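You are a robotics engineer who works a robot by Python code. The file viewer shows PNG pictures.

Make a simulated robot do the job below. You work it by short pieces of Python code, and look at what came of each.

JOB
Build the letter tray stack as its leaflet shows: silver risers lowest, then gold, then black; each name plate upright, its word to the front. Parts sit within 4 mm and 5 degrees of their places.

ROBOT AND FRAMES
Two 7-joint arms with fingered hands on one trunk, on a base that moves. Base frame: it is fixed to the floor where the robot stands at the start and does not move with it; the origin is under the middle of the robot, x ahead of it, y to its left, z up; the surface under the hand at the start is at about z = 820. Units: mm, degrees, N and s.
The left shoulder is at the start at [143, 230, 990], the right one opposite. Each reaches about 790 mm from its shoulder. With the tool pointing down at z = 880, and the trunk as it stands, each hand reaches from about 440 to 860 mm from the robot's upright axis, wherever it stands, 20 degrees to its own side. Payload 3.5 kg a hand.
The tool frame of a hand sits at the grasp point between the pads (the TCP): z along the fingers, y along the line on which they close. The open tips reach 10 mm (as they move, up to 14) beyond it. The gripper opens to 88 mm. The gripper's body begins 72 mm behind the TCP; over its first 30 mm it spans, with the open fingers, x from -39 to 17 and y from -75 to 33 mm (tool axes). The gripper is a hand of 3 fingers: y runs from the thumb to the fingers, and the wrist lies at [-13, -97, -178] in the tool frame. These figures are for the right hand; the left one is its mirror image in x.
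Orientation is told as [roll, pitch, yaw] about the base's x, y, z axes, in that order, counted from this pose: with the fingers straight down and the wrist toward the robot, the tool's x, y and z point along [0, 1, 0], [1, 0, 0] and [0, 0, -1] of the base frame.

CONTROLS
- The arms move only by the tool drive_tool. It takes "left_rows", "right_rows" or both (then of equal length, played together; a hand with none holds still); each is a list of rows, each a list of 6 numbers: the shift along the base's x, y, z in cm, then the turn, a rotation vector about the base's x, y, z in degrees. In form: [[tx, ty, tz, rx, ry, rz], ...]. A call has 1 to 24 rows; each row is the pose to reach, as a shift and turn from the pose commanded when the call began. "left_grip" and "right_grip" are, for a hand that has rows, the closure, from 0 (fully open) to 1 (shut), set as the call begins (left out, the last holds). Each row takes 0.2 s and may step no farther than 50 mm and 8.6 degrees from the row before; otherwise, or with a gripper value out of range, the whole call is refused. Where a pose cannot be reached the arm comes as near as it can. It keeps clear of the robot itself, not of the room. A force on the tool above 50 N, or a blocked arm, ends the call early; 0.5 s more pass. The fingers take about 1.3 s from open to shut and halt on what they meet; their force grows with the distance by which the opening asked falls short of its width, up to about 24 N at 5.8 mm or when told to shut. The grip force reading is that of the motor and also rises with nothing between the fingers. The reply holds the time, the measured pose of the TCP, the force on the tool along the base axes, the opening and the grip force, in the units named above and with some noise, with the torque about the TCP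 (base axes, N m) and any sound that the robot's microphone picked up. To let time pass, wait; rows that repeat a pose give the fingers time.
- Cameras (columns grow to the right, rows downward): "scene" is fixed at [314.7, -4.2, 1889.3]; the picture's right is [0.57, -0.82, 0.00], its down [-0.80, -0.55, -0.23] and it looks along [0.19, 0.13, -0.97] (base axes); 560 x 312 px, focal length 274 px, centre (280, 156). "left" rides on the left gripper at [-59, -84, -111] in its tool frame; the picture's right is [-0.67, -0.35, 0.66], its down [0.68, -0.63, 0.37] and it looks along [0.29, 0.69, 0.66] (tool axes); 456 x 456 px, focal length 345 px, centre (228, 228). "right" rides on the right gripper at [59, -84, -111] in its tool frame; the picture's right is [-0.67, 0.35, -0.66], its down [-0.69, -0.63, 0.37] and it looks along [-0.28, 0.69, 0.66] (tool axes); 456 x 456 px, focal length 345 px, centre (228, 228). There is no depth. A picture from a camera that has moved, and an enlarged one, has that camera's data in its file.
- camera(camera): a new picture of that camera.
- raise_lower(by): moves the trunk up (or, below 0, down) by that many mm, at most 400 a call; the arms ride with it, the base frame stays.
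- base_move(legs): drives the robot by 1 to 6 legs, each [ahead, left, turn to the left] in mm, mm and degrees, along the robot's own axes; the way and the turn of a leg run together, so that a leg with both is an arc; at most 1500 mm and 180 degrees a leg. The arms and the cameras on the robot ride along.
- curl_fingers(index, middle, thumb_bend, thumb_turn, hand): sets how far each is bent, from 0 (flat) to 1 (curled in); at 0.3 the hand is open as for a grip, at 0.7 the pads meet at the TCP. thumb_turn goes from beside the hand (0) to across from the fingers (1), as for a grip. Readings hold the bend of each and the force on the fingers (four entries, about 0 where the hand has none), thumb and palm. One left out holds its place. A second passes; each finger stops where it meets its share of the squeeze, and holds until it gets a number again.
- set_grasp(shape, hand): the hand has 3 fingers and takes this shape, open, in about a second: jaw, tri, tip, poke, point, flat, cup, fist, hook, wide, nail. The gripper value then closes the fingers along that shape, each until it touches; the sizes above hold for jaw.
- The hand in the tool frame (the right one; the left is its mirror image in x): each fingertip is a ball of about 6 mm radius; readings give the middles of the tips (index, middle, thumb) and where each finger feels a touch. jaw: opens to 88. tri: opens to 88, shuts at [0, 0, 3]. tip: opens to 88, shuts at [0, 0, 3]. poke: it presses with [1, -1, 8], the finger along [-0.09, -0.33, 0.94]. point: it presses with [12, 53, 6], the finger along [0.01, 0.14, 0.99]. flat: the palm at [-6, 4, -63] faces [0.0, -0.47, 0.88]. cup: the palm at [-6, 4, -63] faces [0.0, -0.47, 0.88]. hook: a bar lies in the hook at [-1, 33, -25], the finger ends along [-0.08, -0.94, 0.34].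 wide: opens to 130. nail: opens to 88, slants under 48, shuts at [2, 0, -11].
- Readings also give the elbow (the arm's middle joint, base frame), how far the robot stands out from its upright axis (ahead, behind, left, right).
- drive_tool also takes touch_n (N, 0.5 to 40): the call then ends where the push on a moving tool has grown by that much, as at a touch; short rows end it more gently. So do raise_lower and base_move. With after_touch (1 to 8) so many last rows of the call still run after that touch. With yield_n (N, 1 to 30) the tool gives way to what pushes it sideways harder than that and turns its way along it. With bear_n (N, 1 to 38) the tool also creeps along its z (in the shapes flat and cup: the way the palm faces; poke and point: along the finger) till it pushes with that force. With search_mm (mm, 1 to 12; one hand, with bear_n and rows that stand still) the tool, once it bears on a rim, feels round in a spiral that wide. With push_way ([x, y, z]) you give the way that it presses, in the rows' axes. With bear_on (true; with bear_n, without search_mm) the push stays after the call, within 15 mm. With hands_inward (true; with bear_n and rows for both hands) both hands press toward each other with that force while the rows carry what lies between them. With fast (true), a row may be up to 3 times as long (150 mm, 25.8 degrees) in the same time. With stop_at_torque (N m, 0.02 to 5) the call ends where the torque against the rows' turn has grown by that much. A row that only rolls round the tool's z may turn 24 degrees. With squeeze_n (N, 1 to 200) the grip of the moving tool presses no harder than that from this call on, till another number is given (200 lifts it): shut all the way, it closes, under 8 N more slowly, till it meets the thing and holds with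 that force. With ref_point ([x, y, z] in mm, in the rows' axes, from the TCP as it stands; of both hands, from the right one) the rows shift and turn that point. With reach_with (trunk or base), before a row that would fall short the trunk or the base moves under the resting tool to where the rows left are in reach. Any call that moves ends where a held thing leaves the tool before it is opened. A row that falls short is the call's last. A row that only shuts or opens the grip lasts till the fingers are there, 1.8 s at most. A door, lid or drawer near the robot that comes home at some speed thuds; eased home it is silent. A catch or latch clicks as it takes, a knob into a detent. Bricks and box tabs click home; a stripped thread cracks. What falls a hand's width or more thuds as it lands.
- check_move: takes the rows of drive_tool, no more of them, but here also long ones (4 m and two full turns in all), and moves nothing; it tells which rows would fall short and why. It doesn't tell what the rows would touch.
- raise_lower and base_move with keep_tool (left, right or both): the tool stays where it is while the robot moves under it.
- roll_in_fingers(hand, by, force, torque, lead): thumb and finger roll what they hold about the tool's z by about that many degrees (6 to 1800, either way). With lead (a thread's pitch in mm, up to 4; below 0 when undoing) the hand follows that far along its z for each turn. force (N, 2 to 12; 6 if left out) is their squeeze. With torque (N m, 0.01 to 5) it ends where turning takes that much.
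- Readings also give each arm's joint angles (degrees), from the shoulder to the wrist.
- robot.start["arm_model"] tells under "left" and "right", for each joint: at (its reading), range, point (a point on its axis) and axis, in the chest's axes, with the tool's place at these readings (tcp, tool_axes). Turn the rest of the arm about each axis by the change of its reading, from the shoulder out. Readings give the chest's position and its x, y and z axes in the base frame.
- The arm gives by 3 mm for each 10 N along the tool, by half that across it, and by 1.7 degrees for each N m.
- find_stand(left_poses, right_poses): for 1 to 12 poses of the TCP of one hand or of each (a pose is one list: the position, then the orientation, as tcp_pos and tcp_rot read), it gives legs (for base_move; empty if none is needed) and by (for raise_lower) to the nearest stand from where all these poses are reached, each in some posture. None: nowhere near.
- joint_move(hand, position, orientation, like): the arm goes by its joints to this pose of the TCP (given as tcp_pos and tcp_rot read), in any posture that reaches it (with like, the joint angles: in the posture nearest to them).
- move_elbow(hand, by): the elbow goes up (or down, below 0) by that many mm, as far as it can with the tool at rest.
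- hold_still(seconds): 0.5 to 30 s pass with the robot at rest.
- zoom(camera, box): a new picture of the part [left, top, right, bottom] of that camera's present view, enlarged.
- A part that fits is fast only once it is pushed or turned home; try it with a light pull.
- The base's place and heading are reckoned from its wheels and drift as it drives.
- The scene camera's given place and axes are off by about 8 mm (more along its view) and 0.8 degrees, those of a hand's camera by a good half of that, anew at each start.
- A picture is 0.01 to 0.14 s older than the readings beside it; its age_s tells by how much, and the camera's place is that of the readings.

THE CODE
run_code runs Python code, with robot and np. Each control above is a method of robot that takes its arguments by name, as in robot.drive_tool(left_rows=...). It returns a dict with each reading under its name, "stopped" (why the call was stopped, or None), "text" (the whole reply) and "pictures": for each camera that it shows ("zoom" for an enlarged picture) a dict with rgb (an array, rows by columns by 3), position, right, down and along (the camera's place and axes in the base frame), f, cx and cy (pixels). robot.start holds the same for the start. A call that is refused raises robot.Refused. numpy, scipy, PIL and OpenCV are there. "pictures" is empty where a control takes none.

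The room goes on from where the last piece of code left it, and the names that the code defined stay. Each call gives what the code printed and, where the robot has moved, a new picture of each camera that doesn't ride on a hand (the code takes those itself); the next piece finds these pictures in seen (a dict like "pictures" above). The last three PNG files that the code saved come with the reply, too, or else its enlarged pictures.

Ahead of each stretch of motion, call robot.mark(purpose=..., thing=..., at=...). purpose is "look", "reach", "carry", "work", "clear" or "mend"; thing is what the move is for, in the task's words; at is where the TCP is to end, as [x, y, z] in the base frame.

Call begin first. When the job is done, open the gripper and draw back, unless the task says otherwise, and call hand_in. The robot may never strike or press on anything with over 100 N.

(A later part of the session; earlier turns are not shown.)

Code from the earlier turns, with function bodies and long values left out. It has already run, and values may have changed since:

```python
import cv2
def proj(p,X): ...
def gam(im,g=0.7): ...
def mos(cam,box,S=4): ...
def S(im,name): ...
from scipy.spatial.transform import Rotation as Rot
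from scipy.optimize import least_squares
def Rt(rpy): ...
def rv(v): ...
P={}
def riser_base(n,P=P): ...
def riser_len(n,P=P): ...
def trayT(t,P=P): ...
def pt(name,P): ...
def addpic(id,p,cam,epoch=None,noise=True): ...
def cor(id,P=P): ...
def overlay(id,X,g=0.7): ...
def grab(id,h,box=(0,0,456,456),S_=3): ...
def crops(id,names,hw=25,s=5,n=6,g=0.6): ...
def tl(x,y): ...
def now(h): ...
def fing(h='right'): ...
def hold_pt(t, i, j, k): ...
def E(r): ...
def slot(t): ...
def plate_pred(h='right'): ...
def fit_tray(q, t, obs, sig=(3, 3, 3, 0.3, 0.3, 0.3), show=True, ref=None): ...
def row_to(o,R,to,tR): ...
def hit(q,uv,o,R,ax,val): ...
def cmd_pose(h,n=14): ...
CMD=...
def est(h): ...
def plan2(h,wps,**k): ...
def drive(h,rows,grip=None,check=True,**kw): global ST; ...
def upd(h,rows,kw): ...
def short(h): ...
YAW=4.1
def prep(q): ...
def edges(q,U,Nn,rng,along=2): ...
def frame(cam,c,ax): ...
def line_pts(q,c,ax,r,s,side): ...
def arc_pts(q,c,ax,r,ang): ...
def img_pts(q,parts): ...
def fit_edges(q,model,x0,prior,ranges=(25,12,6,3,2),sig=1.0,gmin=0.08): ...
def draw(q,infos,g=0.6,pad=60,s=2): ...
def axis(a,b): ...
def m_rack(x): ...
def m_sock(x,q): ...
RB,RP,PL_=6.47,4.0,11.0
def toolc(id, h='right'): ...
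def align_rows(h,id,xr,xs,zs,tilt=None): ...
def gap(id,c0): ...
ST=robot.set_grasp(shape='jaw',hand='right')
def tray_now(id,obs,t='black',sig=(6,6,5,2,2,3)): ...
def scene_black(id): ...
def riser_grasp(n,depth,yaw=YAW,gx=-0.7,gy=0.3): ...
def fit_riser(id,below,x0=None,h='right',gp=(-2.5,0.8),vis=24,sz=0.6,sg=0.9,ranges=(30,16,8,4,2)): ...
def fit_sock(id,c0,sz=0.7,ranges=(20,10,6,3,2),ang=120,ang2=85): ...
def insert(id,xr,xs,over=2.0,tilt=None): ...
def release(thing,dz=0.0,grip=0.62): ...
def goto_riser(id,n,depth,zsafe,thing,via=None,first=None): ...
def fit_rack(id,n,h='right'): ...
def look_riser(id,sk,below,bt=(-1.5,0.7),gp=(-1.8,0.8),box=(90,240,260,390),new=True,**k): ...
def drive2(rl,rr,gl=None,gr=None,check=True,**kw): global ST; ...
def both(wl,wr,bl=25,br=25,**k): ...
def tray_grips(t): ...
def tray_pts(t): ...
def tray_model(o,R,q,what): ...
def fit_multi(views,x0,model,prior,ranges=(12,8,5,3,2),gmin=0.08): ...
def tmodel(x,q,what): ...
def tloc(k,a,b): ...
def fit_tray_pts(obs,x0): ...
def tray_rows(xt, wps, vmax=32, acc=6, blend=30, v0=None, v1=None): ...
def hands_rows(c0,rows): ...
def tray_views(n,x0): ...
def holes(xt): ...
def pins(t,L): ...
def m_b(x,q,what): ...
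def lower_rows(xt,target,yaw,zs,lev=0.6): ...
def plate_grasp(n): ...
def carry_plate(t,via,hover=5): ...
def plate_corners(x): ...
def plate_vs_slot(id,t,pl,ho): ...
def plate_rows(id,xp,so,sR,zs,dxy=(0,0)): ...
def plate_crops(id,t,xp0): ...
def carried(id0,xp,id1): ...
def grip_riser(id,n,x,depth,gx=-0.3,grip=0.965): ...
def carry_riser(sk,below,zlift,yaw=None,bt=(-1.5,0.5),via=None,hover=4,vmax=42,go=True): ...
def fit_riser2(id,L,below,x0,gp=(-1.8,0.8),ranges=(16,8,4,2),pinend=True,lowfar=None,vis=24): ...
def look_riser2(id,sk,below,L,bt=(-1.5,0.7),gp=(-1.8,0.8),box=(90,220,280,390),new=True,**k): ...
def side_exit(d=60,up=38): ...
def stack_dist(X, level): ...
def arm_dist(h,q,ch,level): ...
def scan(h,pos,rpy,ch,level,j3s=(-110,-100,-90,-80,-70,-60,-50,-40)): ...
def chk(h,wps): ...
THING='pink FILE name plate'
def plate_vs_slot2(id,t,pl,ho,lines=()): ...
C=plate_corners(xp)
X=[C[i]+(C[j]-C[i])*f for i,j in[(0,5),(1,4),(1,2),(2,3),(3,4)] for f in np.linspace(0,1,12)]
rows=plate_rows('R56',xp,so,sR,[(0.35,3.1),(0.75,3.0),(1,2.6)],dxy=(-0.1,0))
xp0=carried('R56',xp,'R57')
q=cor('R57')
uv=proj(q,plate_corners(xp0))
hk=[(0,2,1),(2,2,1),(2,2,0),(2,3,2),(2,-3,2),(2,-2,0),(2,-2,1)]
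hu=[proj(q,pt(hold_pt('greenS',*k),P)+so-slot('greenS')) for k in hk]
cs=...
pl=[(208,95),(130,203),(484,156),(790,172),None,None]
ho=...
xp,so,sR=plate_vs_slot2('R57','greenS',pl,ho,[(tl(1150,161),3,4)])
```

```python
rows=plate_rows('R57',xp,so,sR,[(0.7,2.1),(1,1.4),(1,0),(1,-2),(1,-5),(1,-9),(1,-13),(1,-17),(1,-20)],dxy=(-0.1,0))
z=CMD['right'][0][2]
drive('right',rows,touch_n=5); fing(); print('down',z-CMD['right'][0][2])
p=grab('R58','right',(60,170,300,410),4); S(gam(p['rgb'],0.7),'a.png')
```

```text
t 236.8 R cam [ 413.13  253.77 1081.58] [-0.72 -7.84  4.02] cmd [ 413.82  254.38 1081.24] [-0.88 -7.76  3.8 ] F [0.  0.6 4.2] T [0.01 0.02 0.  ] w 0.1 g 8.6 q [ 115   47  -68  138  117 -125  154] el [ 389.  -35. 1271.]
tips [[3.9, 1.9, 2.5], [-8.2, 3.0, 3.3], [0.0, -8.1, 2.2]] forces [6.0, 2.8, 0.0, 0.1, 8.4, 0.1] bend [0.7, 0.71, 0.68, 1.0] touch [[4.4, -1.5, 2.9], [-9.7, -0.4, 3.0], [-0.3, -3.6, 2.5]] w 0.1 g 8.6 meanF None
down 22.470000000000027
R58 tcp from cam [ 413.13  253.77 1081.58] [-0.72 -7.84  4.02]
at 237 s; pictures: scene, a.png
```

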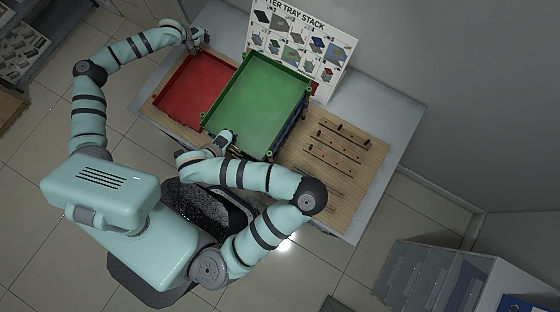

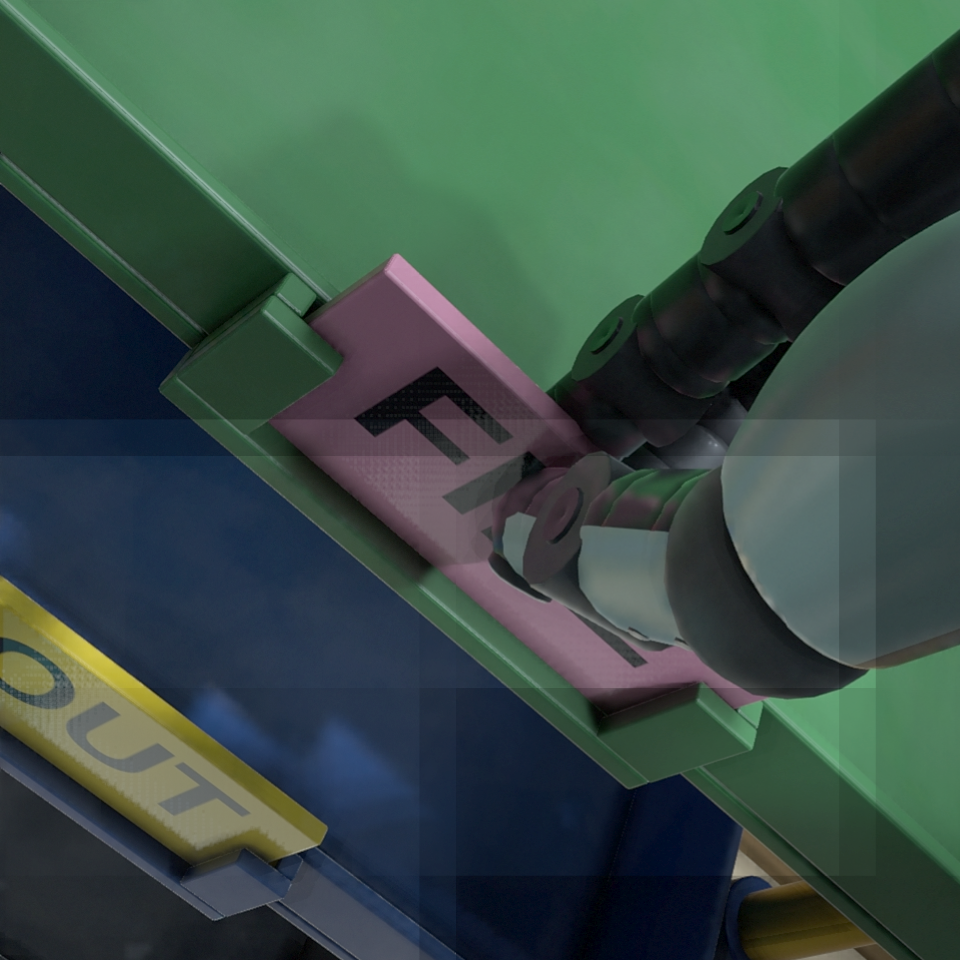

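```python
def goto_riser2(id,n,depth,thing,wps,blend,yaw,go=True):
    Rn=Rt([0,0,yaw]); L=riser_len(n); b=riser_base(n)+[0.9,0,0.3]
    gf=b+[0,0,L-depth+3]-Rn@[-0.3,0.3,0]; g=gf+[0,0,3]
    robot.mark(purpose='reach',thing=thing,at=gf.tolist())
    w=list(wps)+[([g[0],g[1],b[2]+L+16+55],Rn),(g,None)]
    rows=plan2('right',w,vmax=44,acc=10,blend=list(blend)+[22]); print(len(rows))
    if not go: return rows
    drive('right',rows)
    grab(id,'right',(100,215,300,375),6); x,i=fit_rack(id,n); S(draw(cor(id),[i],s=1,pad=120),'c.png'); return x
release(THING,0.8)
o=est('right')[0]; THING='black riser'
x=goto_riser2('R59','B1',18,THING,[(o+[0,0,48],None),([620,75,1130],[0,0,24])],[18,45],24)
```

```text
t 239.6 R cam [ 414.27  252.91 1082.34] [-0.75 -7.62  4.04] cmd [ 413.82  254.38 1082.14] [-0.88 -7.76  3.8 ] F [-0.2 -0.1 -0.5] T [ 0.   -0.03 -0.01] w 32.6 g 0.0 q [ 116   47  -68  138  117 -125  154] el [ 388.  -34. 1272.]
tips [[5.2, 22.6, 4.2], [-10.7, 21.9, 2.1], [0.5, -24.1, 1.7]] forces [0.0, 0.0, 0.1, 0.0, 0.1, 0.0] bend [0.55, 0.55, 0.55, 1.0] touch None w 32.6 g 0.0 meanF None
17
t 243.9 R cam [672.9   56.3  878.44] [-0.02 -0.01 24.02] cmd [672.75  57.69 878.72] [ 0.  0. 24.] F [-0.4  0.3 -0.1] T [-0.01  0.01 -0.02] w 32.6 g 0.1 q [ 53  45 -28  85  76 -81  32] el [ 334. -123.  998.]
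R59 tcp from cam [672.9   56.3  878.44] [-0.02 -0.01 24.02]
B1 shift [-0.37 -0.26  0.25] in tool [ 1.    0.2  33.03] inl 0.96
at 244 s; pictures: scene, c.png
```

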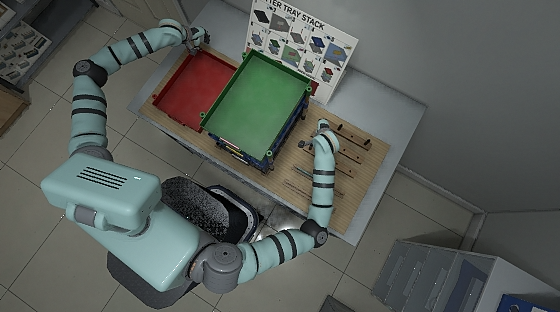

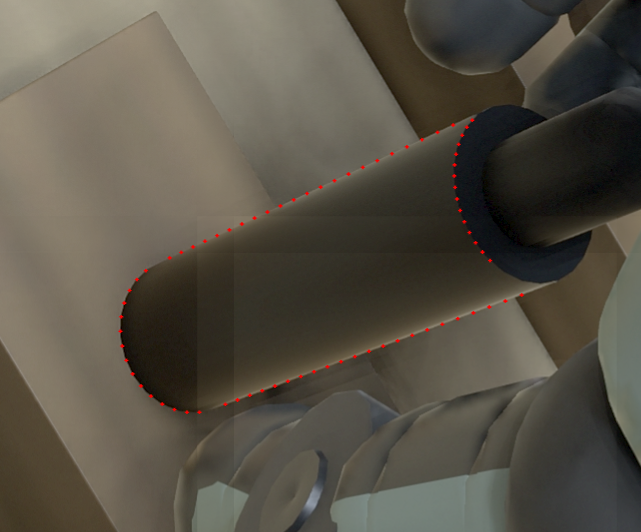

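```python
below=grip_riser('R59','B1',x,18); print(below)
assert min(ST['right_finger forces'][0],ST['right_finger forces'][4])>1.5
def carry_riser3(sk,below,wps,blend,yaw,bt=(-1.2,0.2),hover=4,top=18,vmax=42):
    Rn=Rt([0,0,yaw]); hov=sk+[0,0,16+hover]-Rn@np.array([bt[0],bt[1],below])
    robot.mark(purpose='carry',thing=THING,at=(hov-[0,0,16+hover]).tolist())
    return plan2('right',list(wps)+[(hov+[0,0,top],Rn),(hov,None)],vmax=vmax,acc=9,blend=list(blend)+[min(top,16)],v0=5)
sk=pt(('sock','greenS',1,1),P); o=est('right')[0]
rows=carry_riser3(sk,below,[([o[0],o[1],1152],None)],[45],24,top=10)
print(np.round(np.array(rows)[:,:3]*10+o))
print(robot.check_move(right_rows=rows)['text'])
for ex in (5,10,15,20,30,40):
    r=np.array(rows[-1]); r[:3]+=np.array([0.83,0.5,0.27])*ex/10
    print(ex,robot.check_move(right_rows=rows+[r.tolist()])['text'].split('\n')[0][:200])
```

```text
d [-0.61  1.14 -4.03]
t 245.8 R cam [672.61  58.78 875.39] [ 0.08 -0.18 24.  ] cmd [672.14  58.82 874.69] [ 0.  0. 24.] F [ 1.1  0.6 -0.7] T [ 0.02  0.02 -0.01] w 5.0 g 6.8 q [ 53  45 -28  85  76 -81  32] el [ 335. -119.  993.]
tips [[5.4, 6.1, 4.1], [-9.2, 7.7, 2.9], [0.4, -11.6, 2.1]] forces [3.8, 1.9, 0.0, 0.0, 5.7, 0.0] bend [0.69, 0.69, 0.65, 1.0] touch [[3.1, 2.0, 4.5], [-5.6, 4.0, 2.8], [-0.1, -6.4, 3.0]] w 5.0 g 6.8 meanF [0.16, -0.05, 0.12]
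29
[[ 673.   59.  879.]
 [ 673.   59.  893.]
 [ 673.   59.  916.]
 [ 673.   59.  948.]
 [ 673.   59.  989.]
 [ 673.   59. 1031.]
 [ 673.   59. 1073.]
 [ 673.   59. 1115.]
 [ 674.   81. 1148.]
 [ 676.  123. 1151.]
 [ 677.  165. 1150.]
 [ 679.  207. 1150.]
 [ 681.  249. 1149.]
 [ 683.  291. 1148.]
 [ 684.  332. 1148.]
 [ 686.  364. 1147.]
 [ 687.  388. 1147.]
 [ 687.  400. 1142.]
 [ 687.  400. 1137.]]
every row is in reach
right fingertips at the last pose, as now bent (base frame): [[689.0, 408.0, 1133.0], [696.0, 394.0, 1134.0], [675.0, 395.0, 1135.0]]
5 every row is in reach
10 right hand would fall short: row 20 (row 20: the arm is stretched; short by 8.0 mm and 0.0 degrees; no clear posture reaches the last pose from here; it does with the base 100.0 mm ahead and 0.0 to th
15 right hand would fall short: row 20 (row 20: the arm is stretched; short by 13.0 mm and 0.0 degrees; no clear posture reaches the last pose from here; it does with the base 100.0 mm ahead and 0.0 to t
20 right hand would fall short: row 20 (row 20: the arm is stretched; short by 18.0 mm and 0.0 degrees; no clear posture reaches the last pose from here; it does with the base 100.0 mm ahead and 0.0 to t
30 right hand would fall short: row 20 (row 20: the arm is stretched; short by 29.0 mm and 0.0 degrees; no clear posture reaches the last pose from here; it does with the base 100.0 mm ahead and 0.0 to t
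40 right hand would fall short: row 20 (row 20: the arm is stretched; short by 39.0 mm and 0.0 degrees; no clear posture reaches the last pose from here; it does with the base 100.0 mm ahead and 0.0 to t
at 246 s; pictures: scene
```

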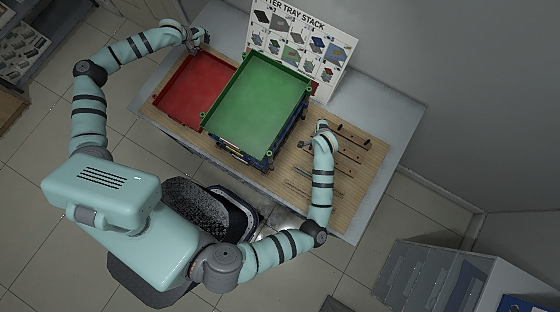

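```python
def carry_riser3(sk,below,wps,blend,rpy,bt=(-1.2,0.2),hover=4,top=18,vmax=42):
    Rn=Rt(rpy); hov=sk+[0,0,16+hover]-Rn@np.array([bt[0],bt[1],below])
    robot.mark(purpose='carry',thing=THING,at=(hov-[0,0,16+hover]).tolist())
    return plan2('right',list(wps)+[(hov+[0,0,top],Rn),(hov,None)],vmax=vmax,acc=9,blend=list(blend)+[min(top,16)],v0=5)
rows=carry_riser3(sk,below,[([o[0],o[1],1152],None)],[45],[0,-3,24],top=10)
for ex in (10,15,20):
    r=np.array(rows[-1]); r[:3]+=np.array([0.83,0.5,0.27])*ex/10
    print(ex,robot.check_move(right_rows=rows+[r.tolist()])['text'].split('\n')[0][:100])
drive('right',rows); fing()
xr,xs=look_riser2('R60',sk,below,44,vis=26)
```

```text
10 every row is in reach
15 every row is in reach
20 right hand would fall short: row 20 (row 20: the arm is stretched; short by 7.0 mm and 0.0 degrees; 
t 250.7 R cam [ 685.    398.4  1136.79] [ 0.09 -3.01 24.02] cmd [ 685.08  399.22 1137.29] [-0. -3. 24.] F [-0.2 -0.1 -0.5] T [-0.03  0.01  0.01] w 4.9 g 8.3 q [110   8 -43  40  82 -93  54] el [ 406.  148. 1204.]
tips [[3.5, 6.9, 2.9], [-9.9, 5.6, 3.3], [0.5, -11.0, 1.3]] forces [5.7, 3.4, 0.0, 0.0, 6.9, 0.0] bend [0.7, 0.7, 0.65, 1.0] touch [[2.5, 4.1, 2.5], [-7.3, 3.8, 3.1], [0.3, -6.9, 2.7]] w 4.9 g 8.3 meanF None
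R60 tcp from cam [ 685.    398.4  1136.79] [ 0.09 -3.01 24.02]
riser shoulder [ 686.89  397.71 1107.62] tilt(x,y) [-0.04 -2.09] | in tool [-1.45 -0.09 29.2 ] prior [ 0.15 -0.55  0.11] med 0.67 inl 0.68 sd [0.23 0.03 0.33 0.18 0.04]
socket [ 688.24  398.78 1087.77] shift [ 0.31 -0.04  0.13] inl 0.88
tip - hole [-1.35 -0.49  3.86]
at 251 s; pictures: scene, c.png
```

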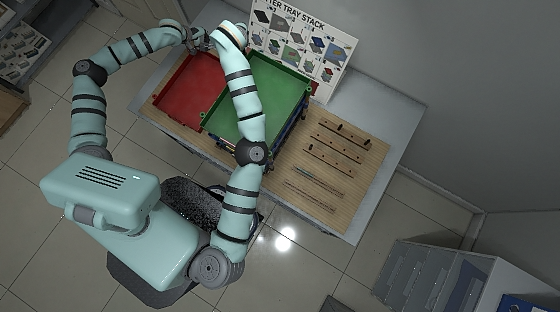

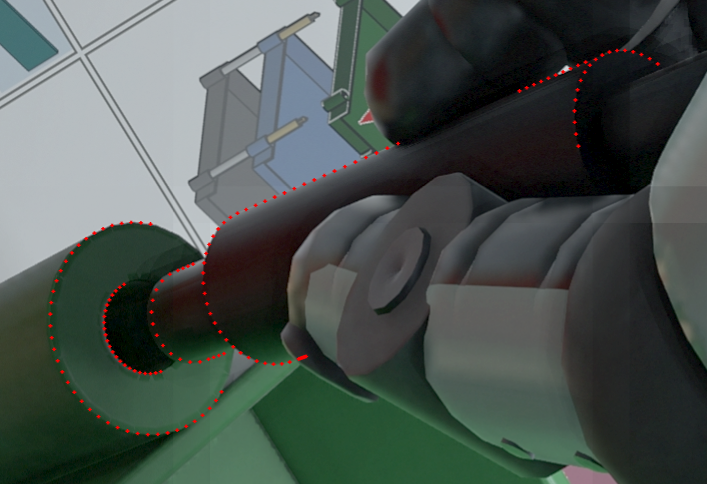

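```python
def show_riser(id,xr,xs,L,g=0.4):
    q=cor(id); c=xr[:3]; ax=axis(*xr[3:5])
    m=[arc_pts(q,c,ax,RB,np.linspace(-85,85,12)),arc_pts(q,c+L*ax,ax,RB,np.linspace(-170,170,20)),arc_pts(q,c-ax*11.3,ax,RP,np.linspace(-80,80,7)),arc_pts(q,xs,axis(0,0),4.2,np.linspace(-85,85,9)),line_pts(q,c,ax,RB,np.linspace(1,L,9),-1),line_pts(q,c,ax,RP,np.linspace(L+4,L+11,4),-1),line_pts(q,c,ax,RP,np.linspace(L+4,L+11,4),1)]
    S(draw(q,[dict(U=img_pts(q,m)[0])],g=g,pad=50,s=2),'a.png')
show_riser('R60',xr,xs,44)
```

```text
at 251 s; pictures: a.png
```

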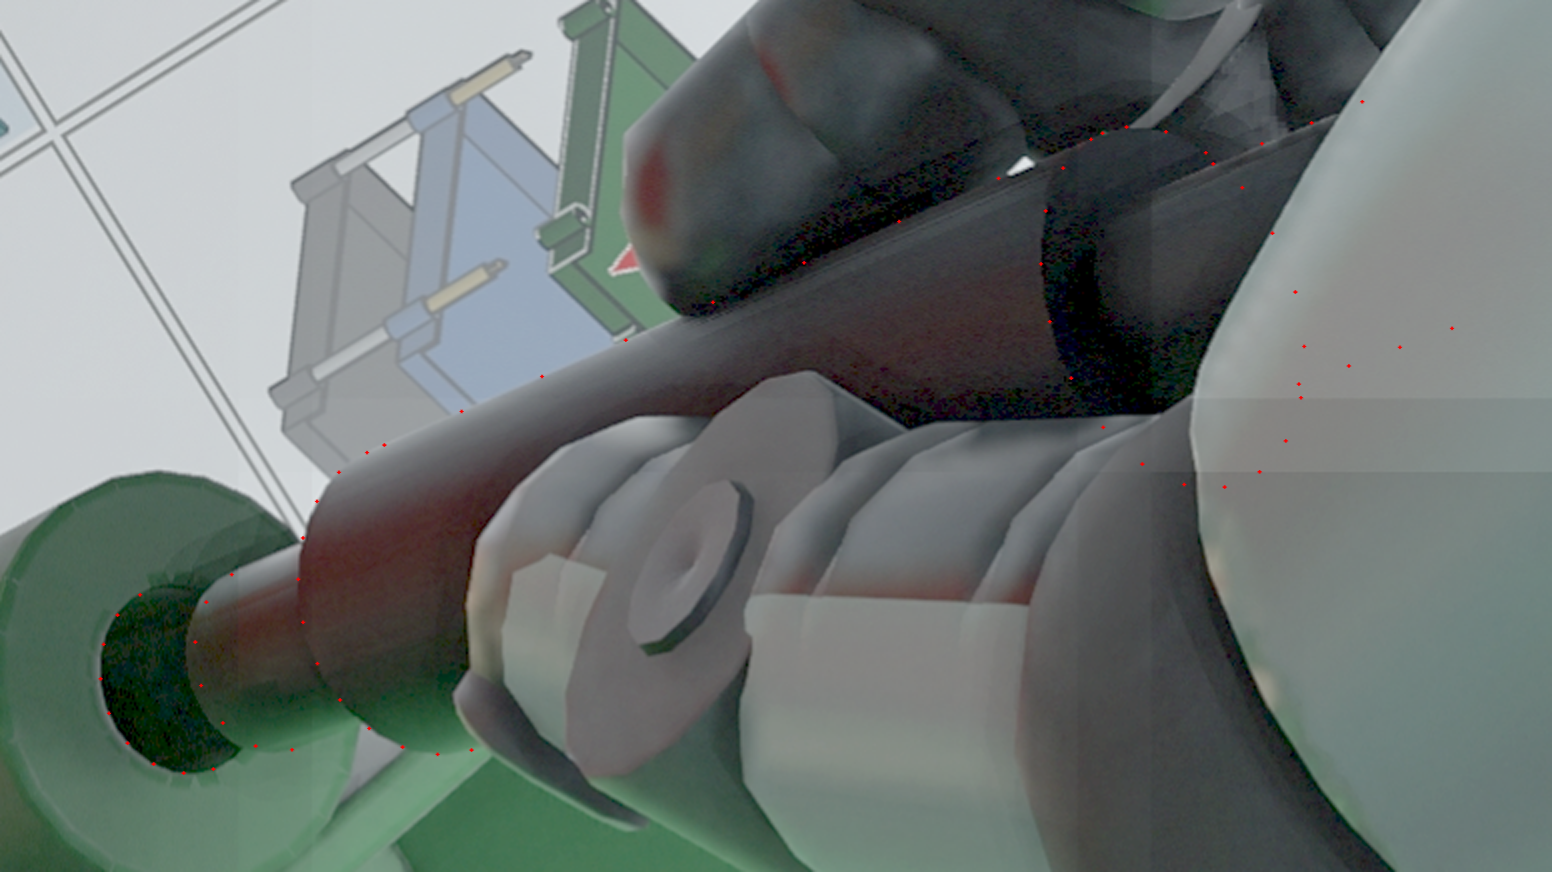

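```python
insert('R60',xr,xs,over=3.5); print(ST['stopped'])
p=grab('R61','right',(90,220,280,390),4); S(gam(p['rgb'],0.55),'a.png')
```

```text
[0.138, 0.214, -0.209, -2.091, 0.043, 0.0]
t 253.2 R cam [ 687.36  400.97 1118.01] [-1.91 -2.17 24.03] cmd [ 686.28  401.19 1118.23] [-1.89 -2.11 24.08] F [-0.4  0.   0.5] T [0.01 0.   0.01] w 4.8 g 6.9 q [109   7 -44  39  80 -92  54] el [ 404.  153. 1197.]
  STOP: stopped in row 9 (right hand): the force on the tool changed by as much as was asked; the commanded pose now lies on the row's line, as far along as the tool got
tips [[5.3, 5.5, 3.3], [-8.9, 6.8, 2.5], [0.6, -11.4, 2.1]] forces [5.2, 4.5, 0.1, 0.1, 6.0, 0.0] bend [0.69, 0.69, 0.66, 1.0] touch [[2.4, 3.7, 2.9], [-6.7, 4.9, 3.0], [-0.9, -7.0, 2.0]] w 4.8 g 6.9 meanF None
went down 19.057753772850447 of 19.851083358044434
stopped in row 9 (right hand): the force on the tool changed by as much as was asked; the commanded pose now lies on the row's line, as far along as the tool got
R61 tcp from cam [ 687.36  400.97 1118.01] [-1.91 -2.17 24.03]
at 253 s; pictures: scene, a.png
```

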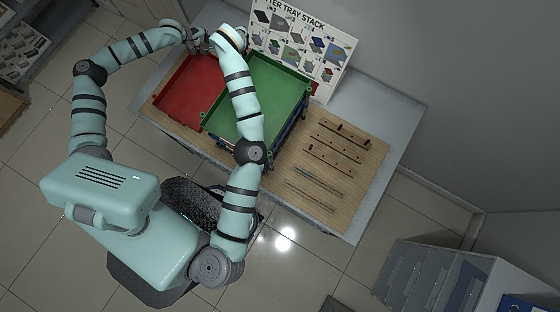

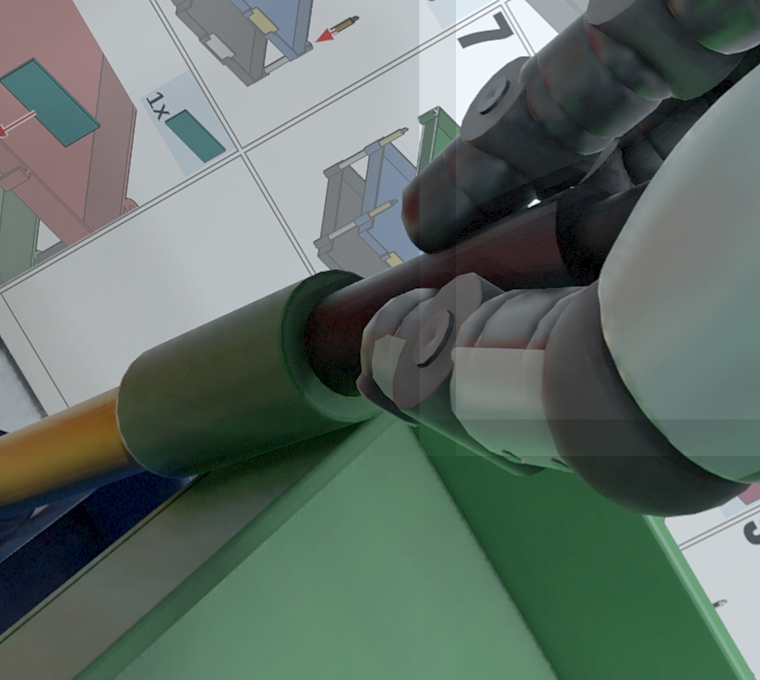

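```python
release(THING,0.2)
o=est('right')[0]; z,v=side_exit(d=55,up=20)
x=goto_riser2('R62','C1',18,THING,[(o+[0,0,12],None),(np.array(v)-[5,0,0],None),([614,62,1135],[0,0,24])],[8,25,45],24)
```

```text
t 255.2 R cam [ 687.42  400.94 1117.97] [-1.93 -2.2  24.03] cmd [ 686.28  401.19 1118.53] [-1.89 -2.11 24.08] F [0.2 0.  0.3] T [ 0.03 -0.01 -0.01] w 31.4 g 0.0 q [109   7 -44  39  80 -92  54] el [ 404.  154. 1197.]
tips [[5.7, 21.6, 3.9], [-9.3, 23.0, 4.3], [-0.1, -24.0, 3.1]] forces [0.0, 0.0, 0.0, 0.0, 0.0, 0.1] bend [0.55, 0.54, 0.56, 1.0] touch None w 31.4 g 0.0 meanF None
18
t 259.7 R cam [605.5   52.15 878.88] [ 0.02  0.   23.9 ] cmd [608.17  53.03 878.72] [ 0. -0. 24.] F [ 0.5  0.4 -0.4] T [0.   0.03 0.04] w 31.4 g 0.1 q [ 43  50 -24 103  76 -86  41] el [ 295. -158.  986.]
R62 tcp from cam [605.5   52.15 878.88] [ 0.02  0.   23.9 ]
C1 shift [-0.77 -0.5   0.92] in tool [-0.69  2.1  32.8 ] inl 0.76
at 260 s; pictures: scene, c.png
```

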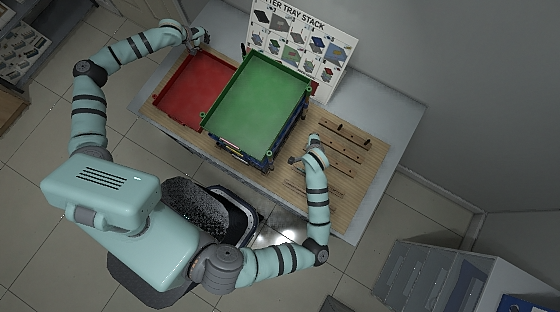

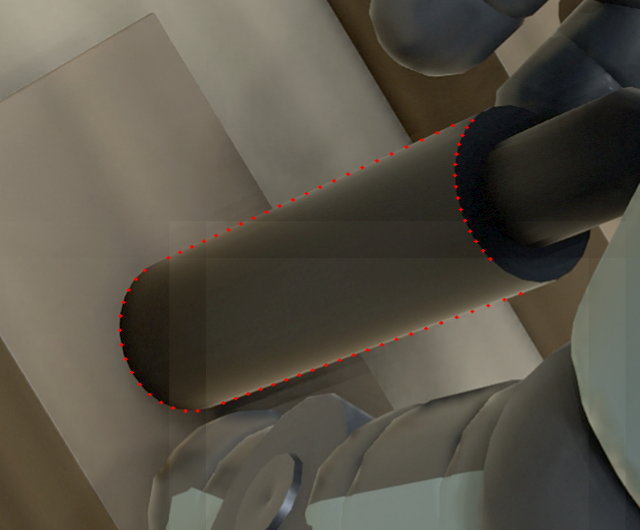

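```python
below=grip_riser('R62','C1',x,18)
assert min(ST['right_finger forces'][0],ST['right_finger forces'][4])>1.5
sk=pt(('sock','greenS',-1,1),P); o=est('right')[0]
rows=carry_riser3(sk,below,[([o[0],o[1],1156],None)],[48],[0,-3,24],top=16)
drive('right',rows); fing()
xr,xs=look_riser2('R63',sk,below,44,vis=26); show_riser('R63',xr,xs,44)
```

```text
d [ 1.8   0.38 -3.8 ]
t 262.0 R cam [610.27  54.2  874.49] [ 0.01 -0.13 23.98] cmd [609.96  53.42 874.92] [ 0. -0. 24.] F [ 0.5 -0.8 -0.5] T [ 0.02 -0.02 -0.04] w 4.2 g 5.4 q [ 43  50 -24 102  76 -85  40] el [ 294. -154.  983.]
tips [[5.0, 6.7, 3.6], [-10.0, 7.0, 2.5], [-0.3, -12.5, 2.8]] forces [4.6, 1.3, 0.1, 0.0, 5.3, 0.0] bend [0.67, 0.69, 0.65, 1.0] touch [[2.1, 3.8, 3.9], [-5.7, 4.0, 3.0], [-2.2, -7.2, 3.2]] w 4.2 g 5.4 meanF [0.15, 0.17, 0.07]
t 267.2 R cam [ 439.36  380.01 1136.33] [-0.03 -2.96 24.21] cmd [ 436.04  380.59 1137.29] [ 0. -3. 24.] F [ 0.1 -0.3 -0.3] T [-0.02 -0.02  0.  ] w 6.0 g 5.6 q [ 114   30  -58  110  112 -117  119] el [ 410.   51. 1251.]
tips [[5.6, 5.8, 2.7], [-9.0, 6.4, 2.1], [-0.4, -11.2, 1.2]] forces [3.8, 1.8, 0.1, 0.0, 5.3, 0.0] bend [0.69, 0.7, 0.66, 1.0] touch [[4.6, 3.6, 3.0], [-5.5, 3.9, 2.5], [0.1, -6.5, 2.1]] w 6.0 g 5.6 meanF None
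R63 tcp from cam [ 439.36  380.01 1136.33] [-0.03 -2.96 24.21]
riser shoulder [ 442.01  379.   1107.72] tilt(x,y) [-1.43  0.66] | in tool [-2.    0.52 28.68] prior [-0.2   0.37  0.67] med 0.40 inl 0.80 sd [0.2  0.03 0.29 0.15 0.04]
socket [ 440.11  380.42 1087.95] shift [1.21 0.24 0.31] inl 0.88
tip - hole [ 2.3  -1.61  3.77]
at 267 s; pictures: scene, c.png, a.png
```

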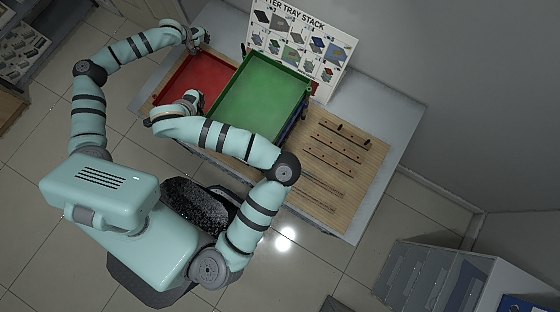

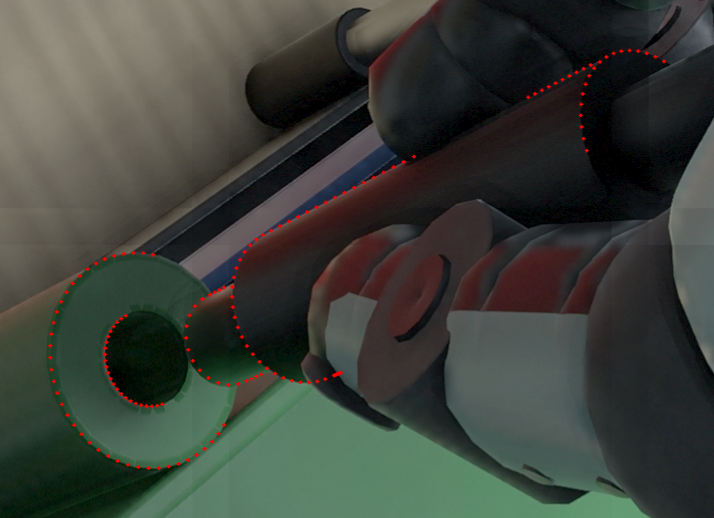

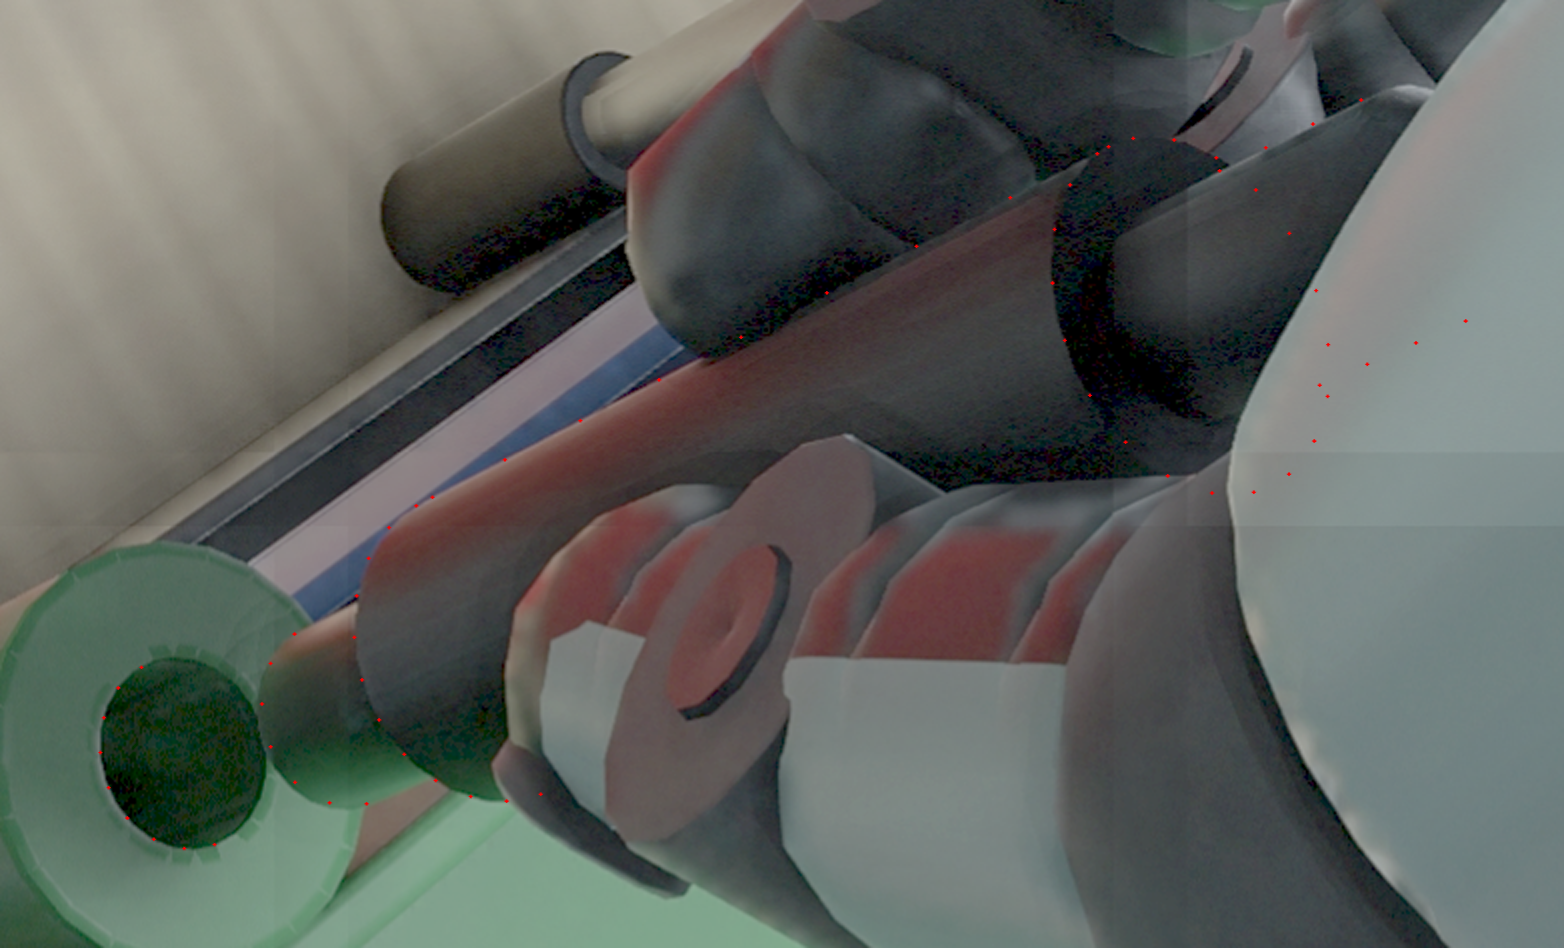

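```python
insert('R63',xr,xs,over=3.5); print(ST['stopped'])
p=grab('R64','right',(90,220,280,390),4); S(gam(p['rgb'],0.55),'a.png')
```

```text
[-0.118, 0.11, -0.19, 0.66, 1.432, -0.0]
t 269.8 R cam [ 435.7   382.48 1116.81] [ 1.29 -1.93 24.21] cmd [ 434.86  381.76 1116.7 ] [ 1.19 -1.96 23.95] F [0.8 0.4 1. ] T [-0.01 -0.01  0.02] w 5.4 g 6.5 q [ 111   29  -58  112  110 -116  120] el [ 413.   51. 1230.]
  STOP: stopped in row 9 (right hand): the force on the tool changed by as much as was asked; the commanded pose now lies on the row's line, as far along as the tool got
tips [[6.2, 5.9, 3.7], [-10.0, 6.0, 2.5], [-0.4, -11.2, 1.2]] forces [4.5, 3.1, 0.1, 0.0, 5.8, 0.0] bend [0.69, 0.7, 0.66, 1.0] touch [[2.9, 3.7, 3.1], [-7.0, 4.0, 2.4], [-1.0, -7.1, 1.3]] w 5.4 g 6.5 meanF None
went down 20.59213221783807 of 19.767213530527215
stopped in row 9 (right hand): the force on the tool changed by as much as was asked; the commanded pose now lies on the row's line, as far along as the tool got
R64 tcp from cam [ 435.7   382.48 1116.81] [ 1.29 -1.93 24.21]
at 270 s; pictures: scene, a.png
```

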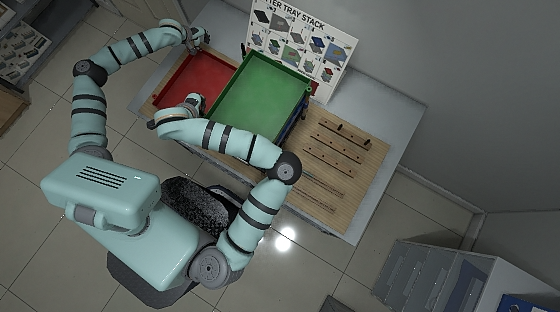

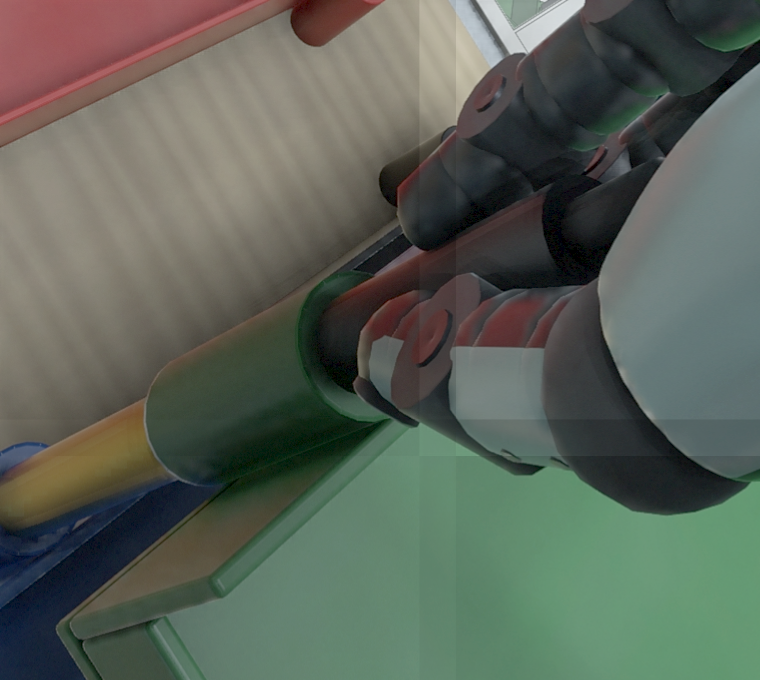

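```python
release(THING,0.3)
o=est('right')[0]; z,v=side_exit(d=55,up=22)
x=goto_riser2('R65','A2',18,THING,[(o+[0,0,14],None),(v,None),([690,50,1135],[0,0,8])],[8,25,50],YAW)
```

```text
t 271.7 R cam [ 435.26  382.66 1116.67] [ 1.28 -1.91 24.21] cmd [ 434.86  381.76 1117.1 ] [ 1.19 -1.96 23.95] F [0.2 0.2 0.3] T [ 0.03  0.02 -0.02] w 32.7 g 0.0 q [ 111   29  -58  112  110 -116  120] el [ 417.   51. 1234.]
tips [[4.7, 21.8, 4.3], [-8.7, 22.6, 3.7], [-0.1, -24.6, 3.1]] forces [0.0, 0.1, 0.1, 0.0, 0.0, 0.0] bend [0.55, 0.55, 0.55, 1.0] touch None w 32.7 g 0.0 meanF None
20
t 276.9 R cam [742.17   3.   878.08] [ 0.09 -0.19  4.44] cmd [741.72   2.77 878.72] [-0.  -0.   4.1] F [ 0.6 -0.4  0.5] T [-0.04  0.02 -0.03] w 32.5 g 0.1 q [ 64  45 -38  64  71 -72  41] el [ 370. -101. 1038.]
R65 tcp from cam [742.17   3.   878.08] [ 0.09 -0.19  4.44]
A2 shift [ 1.15 -0.21  0.23] in tool [-0.84  0.76 32.69] inl 0.70
at 277 s; pictures: scene, c.png
```

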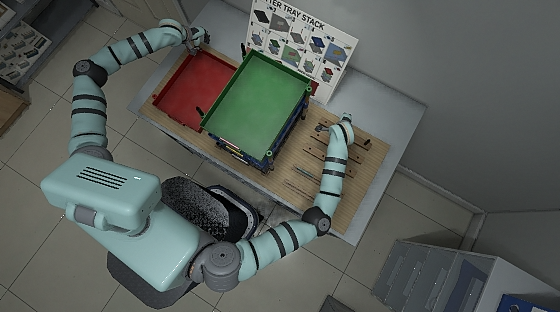

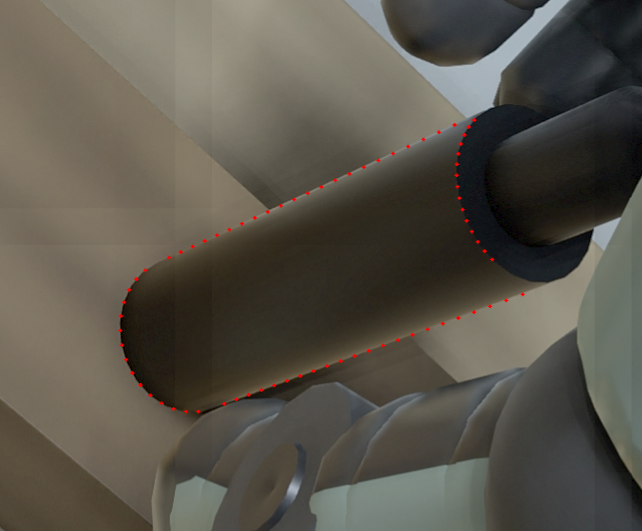

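```python
below=grip_riser('R65','A2',x,18)
assert min(ST['right_finger forces'][0],ST['right_finger forces'][4])>1.5
sk=pt(('sock','greenS',1,-1),P); o=est('right')[0]
rows=carry_riser3(sk,below,[(o+[0,0,55],None),([724,55,1158],[0,-2,YAW])],[22,45],[0,-2.5,YAW],top=16)
drive('right',rows); fing()
xr,xs=look_riser2('R66',sk,below,44,vis=26); show_riser('R66',xr,xs,44)
```

```text
d [ 0.6  -0.45 -3.69]
t 279.1 R cam [741.93   2.6  875.18] [ 0.27 -0.18  4.34] cmd [742.32   2.32 875.03] [-0.  -0.   4.1] F [0.  1.3 0.2] T [-0.02  0.    0.01] w 7.5 g 5.4 q [ 64  45 -38  64  71 -71  40] el [ 370. -102. 1040.]
tips [[4.0, 7.5, 2.4], [-9.3, 8.5, 3.5], [-0.1, -11.6, 2.4]] forces [4.3, 1.1, 0.1, 0.0, 4.9, 0.0] bend [0.69, 0.69, 0.65, 1.0] touch [[3.4, 4.0, 3.1], [-6.6, 4.2, 3.0], [-0.9, -6.5, 2.2]] w 7.5 g 5.4 meanF [-0.04, -0.07, 0.02]
t 282.8 R cam [ 706.9   152.35 1138.34] [ 0.04 -2.5   4.38] cmd [ 704.15  151.9  1137.3 ] [ 0.  -2.5  4.1] F [ 0.  -0.7 -0.6] T [ 0.02 -0.02 -0.01] w 6.0 g 5.8 q [  94   41  -40   73   90 -110   73] el [ 416.  -38. 1173.]
tips [[4.0, 7.5, 2.4], [-9.3, 8.5, 3.5], [0.6, -11.6, 1.6]] forces [4.0, 1.3, 0.0, 0.1, 4.5, 0.0] bend [0.69, 0.68, 0.66, 1.0] touch [[2.7, 4.6, 3.1], [-6.1, 5.3, 4.0], [-0.5, -6.8, 2.7]] w 6.0 g 5.8 meanF None
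R66 tcp from cam [ 706.9   152.35 1138.34] [ 0.04 -2.5   4.38]
riser shoulder [ 707.9   151.26 1108.85] tilt(x,y) [ 0.31 -0.91] | in tool [-1.18 -0.37 29.5 ] prior [0.36 0.22 0.14] med 0.31 inl 0.80 sd [0.19 0.09 0.3  0.16 0.06]
socket [ 709.18  151.59 1088.28] shift [2.68 0.78 0.64] inl 0.94
tip - hole [-1.36 -0.08  4.57]
at 283 s; pictures: scene, c.png, a.png
```

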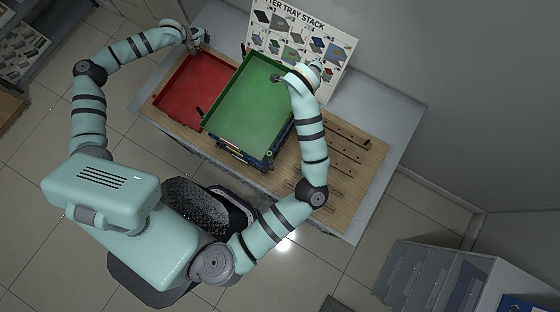

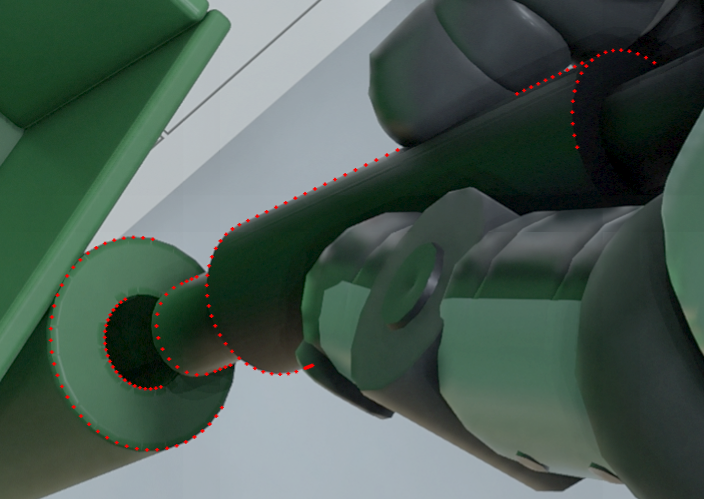

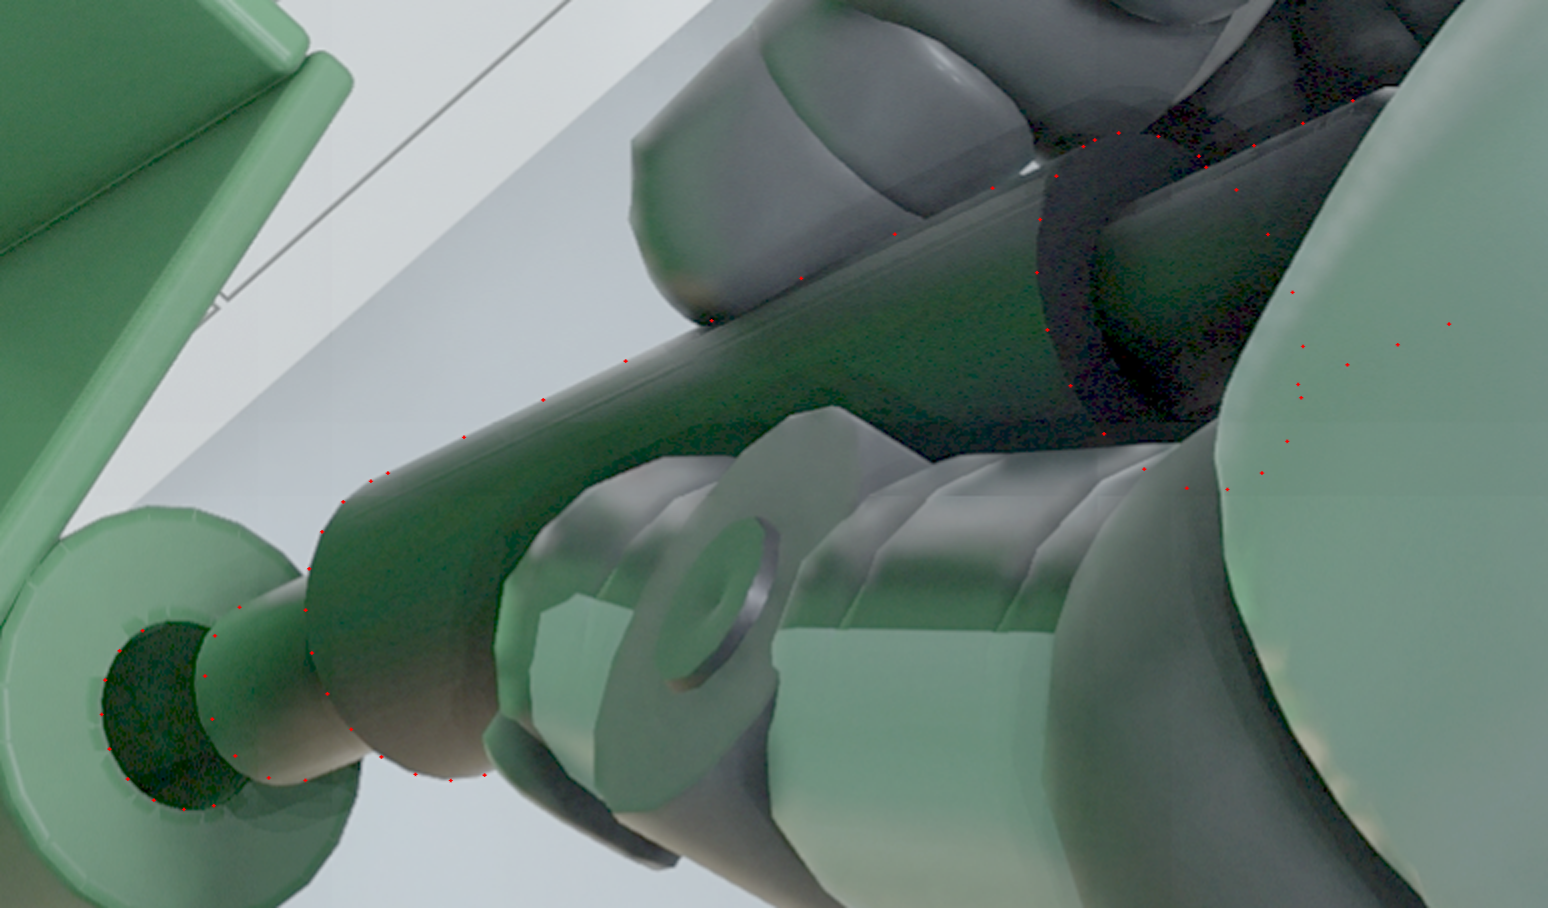

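```python
insert('R66',xr,xs,over=3.5); print(ST['stopped'])
p=grab('R67','right',(90,220,280,390),4); S(gam(p['rgb'],0.55),'a.png')
```

```text
[0.112, 0.08, -0.28, -0.908, -0.306, 0.0]
t 285.4 R cam [ 706.41  152.74 1114.92] [-0.81 -2.82  4.3 ] cmd [ 705.23  152.74 1116.56] [-0.93 -2.74  4.14] F [1.1 0.6 0.2] T [-0.03  0.    0.  ] w 5.3 g 8.2 q [  91   41  -41   75   88 -109   74] el [ 415.  -49. 1158.]
  STOP: stopped in row 9 (right hand): the force on the tool changed by as much as was asked; the commanded pose now lies on the row's line, as far along as the tool got
tips [[4.8, 1.8, 1.8], [-10.3, 7.7, 3.3], [3.1, -8.0, 1.5]] forces [2.0, 4.3, 0.0, 0.0, 4.9, 0.1] bend [0.72, 0.69, 0.67, 1.0] touch [[0.9, 0.6, 1.9], [-7.7, 4.9, 3.7], [-1.4, -4.5, 1.7]] w 5.3 g 8.2 meanF None
went down 20.741659791459597 of 20.5688860618352
stopped in row 9 (right hand): the force on the tool changed by as much as was asked; the commanded pose now lies on the row's line, as far along as the tool got
R67 tcp from cam [ 706.41  152.74 1114.92] [-0.81 -2.82  4.3 ]
at 285 s; pictures: scene, a.png
```

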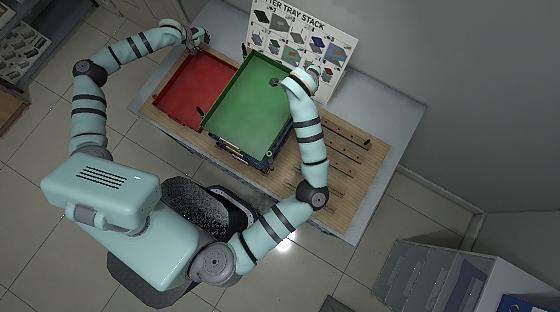

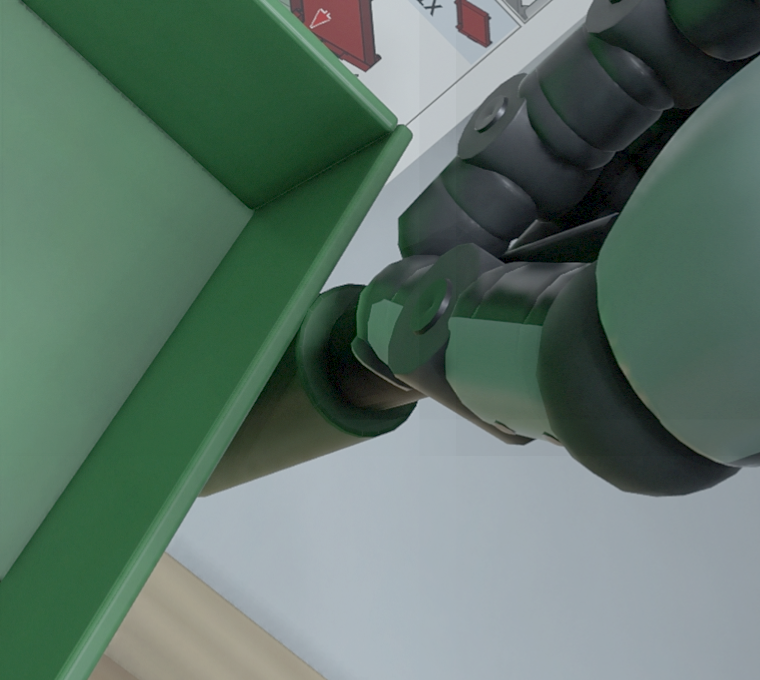

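```python
grab('R68','right',(90,220,280,390),6); q=cor('R68'); o,R=toolc('R68')
res=[]
for d in([0,0,0],[2,0,0],[0,-2,0],[2,-2,0],[0,-4,0],[2,-4,0]):
    m=lambda x:[arc_pts(q,x[:3],axis(0,0),9.5,np.linspace(-110,120,40))]
    res.append(fit_edges(q,m,sk+d,lambda x:2*(x[:3]-sk)/[4,4,0.9],ranges=(18,10,6,3,2)))
xs2,i2=max(res,key=lambda r:r[1]['inl']); print(xs2,xs2-sk,i2['inl'],'in tool',(xs2-o)@R); S(draw(q,[i2],pad=200,s=1),'c.png')
Z=mos('scene',[180,35,330,185],6); addpic('Z68',Z,'scene')
X=[pt(('sock',t,a,b),P) for t in('greenS','blueS','black') for a in(1,-1) for b in(1,-1)]+[pt(('cor','greenS',a,b,1),P) for a in(1,-1) for b in(1,-1)]+list(pins('greenS',44))
S(cv2.resize(overlay('Z68',X),None,fx=1.5,fy=1.5,interpolation=cv2.INTER_CUBIC),'o1.png')
print(ST['right_tcp_pos'],ST['right_contact_force'])
```

```text
R68 tcp from cam [ 706.41  152.74 1114.92] [-0.81 -2.82  4.3 ]
[ 706.89  148.74 1087.78] [ 0.39 -2.07  0.14] 0.875 in tool [-3.64 -1.16 27.18]
[704.5, 152.9, 1116.8] [1.1, 0.6, 0.2]
at 285 s; pictures: c.png, o1.png
```

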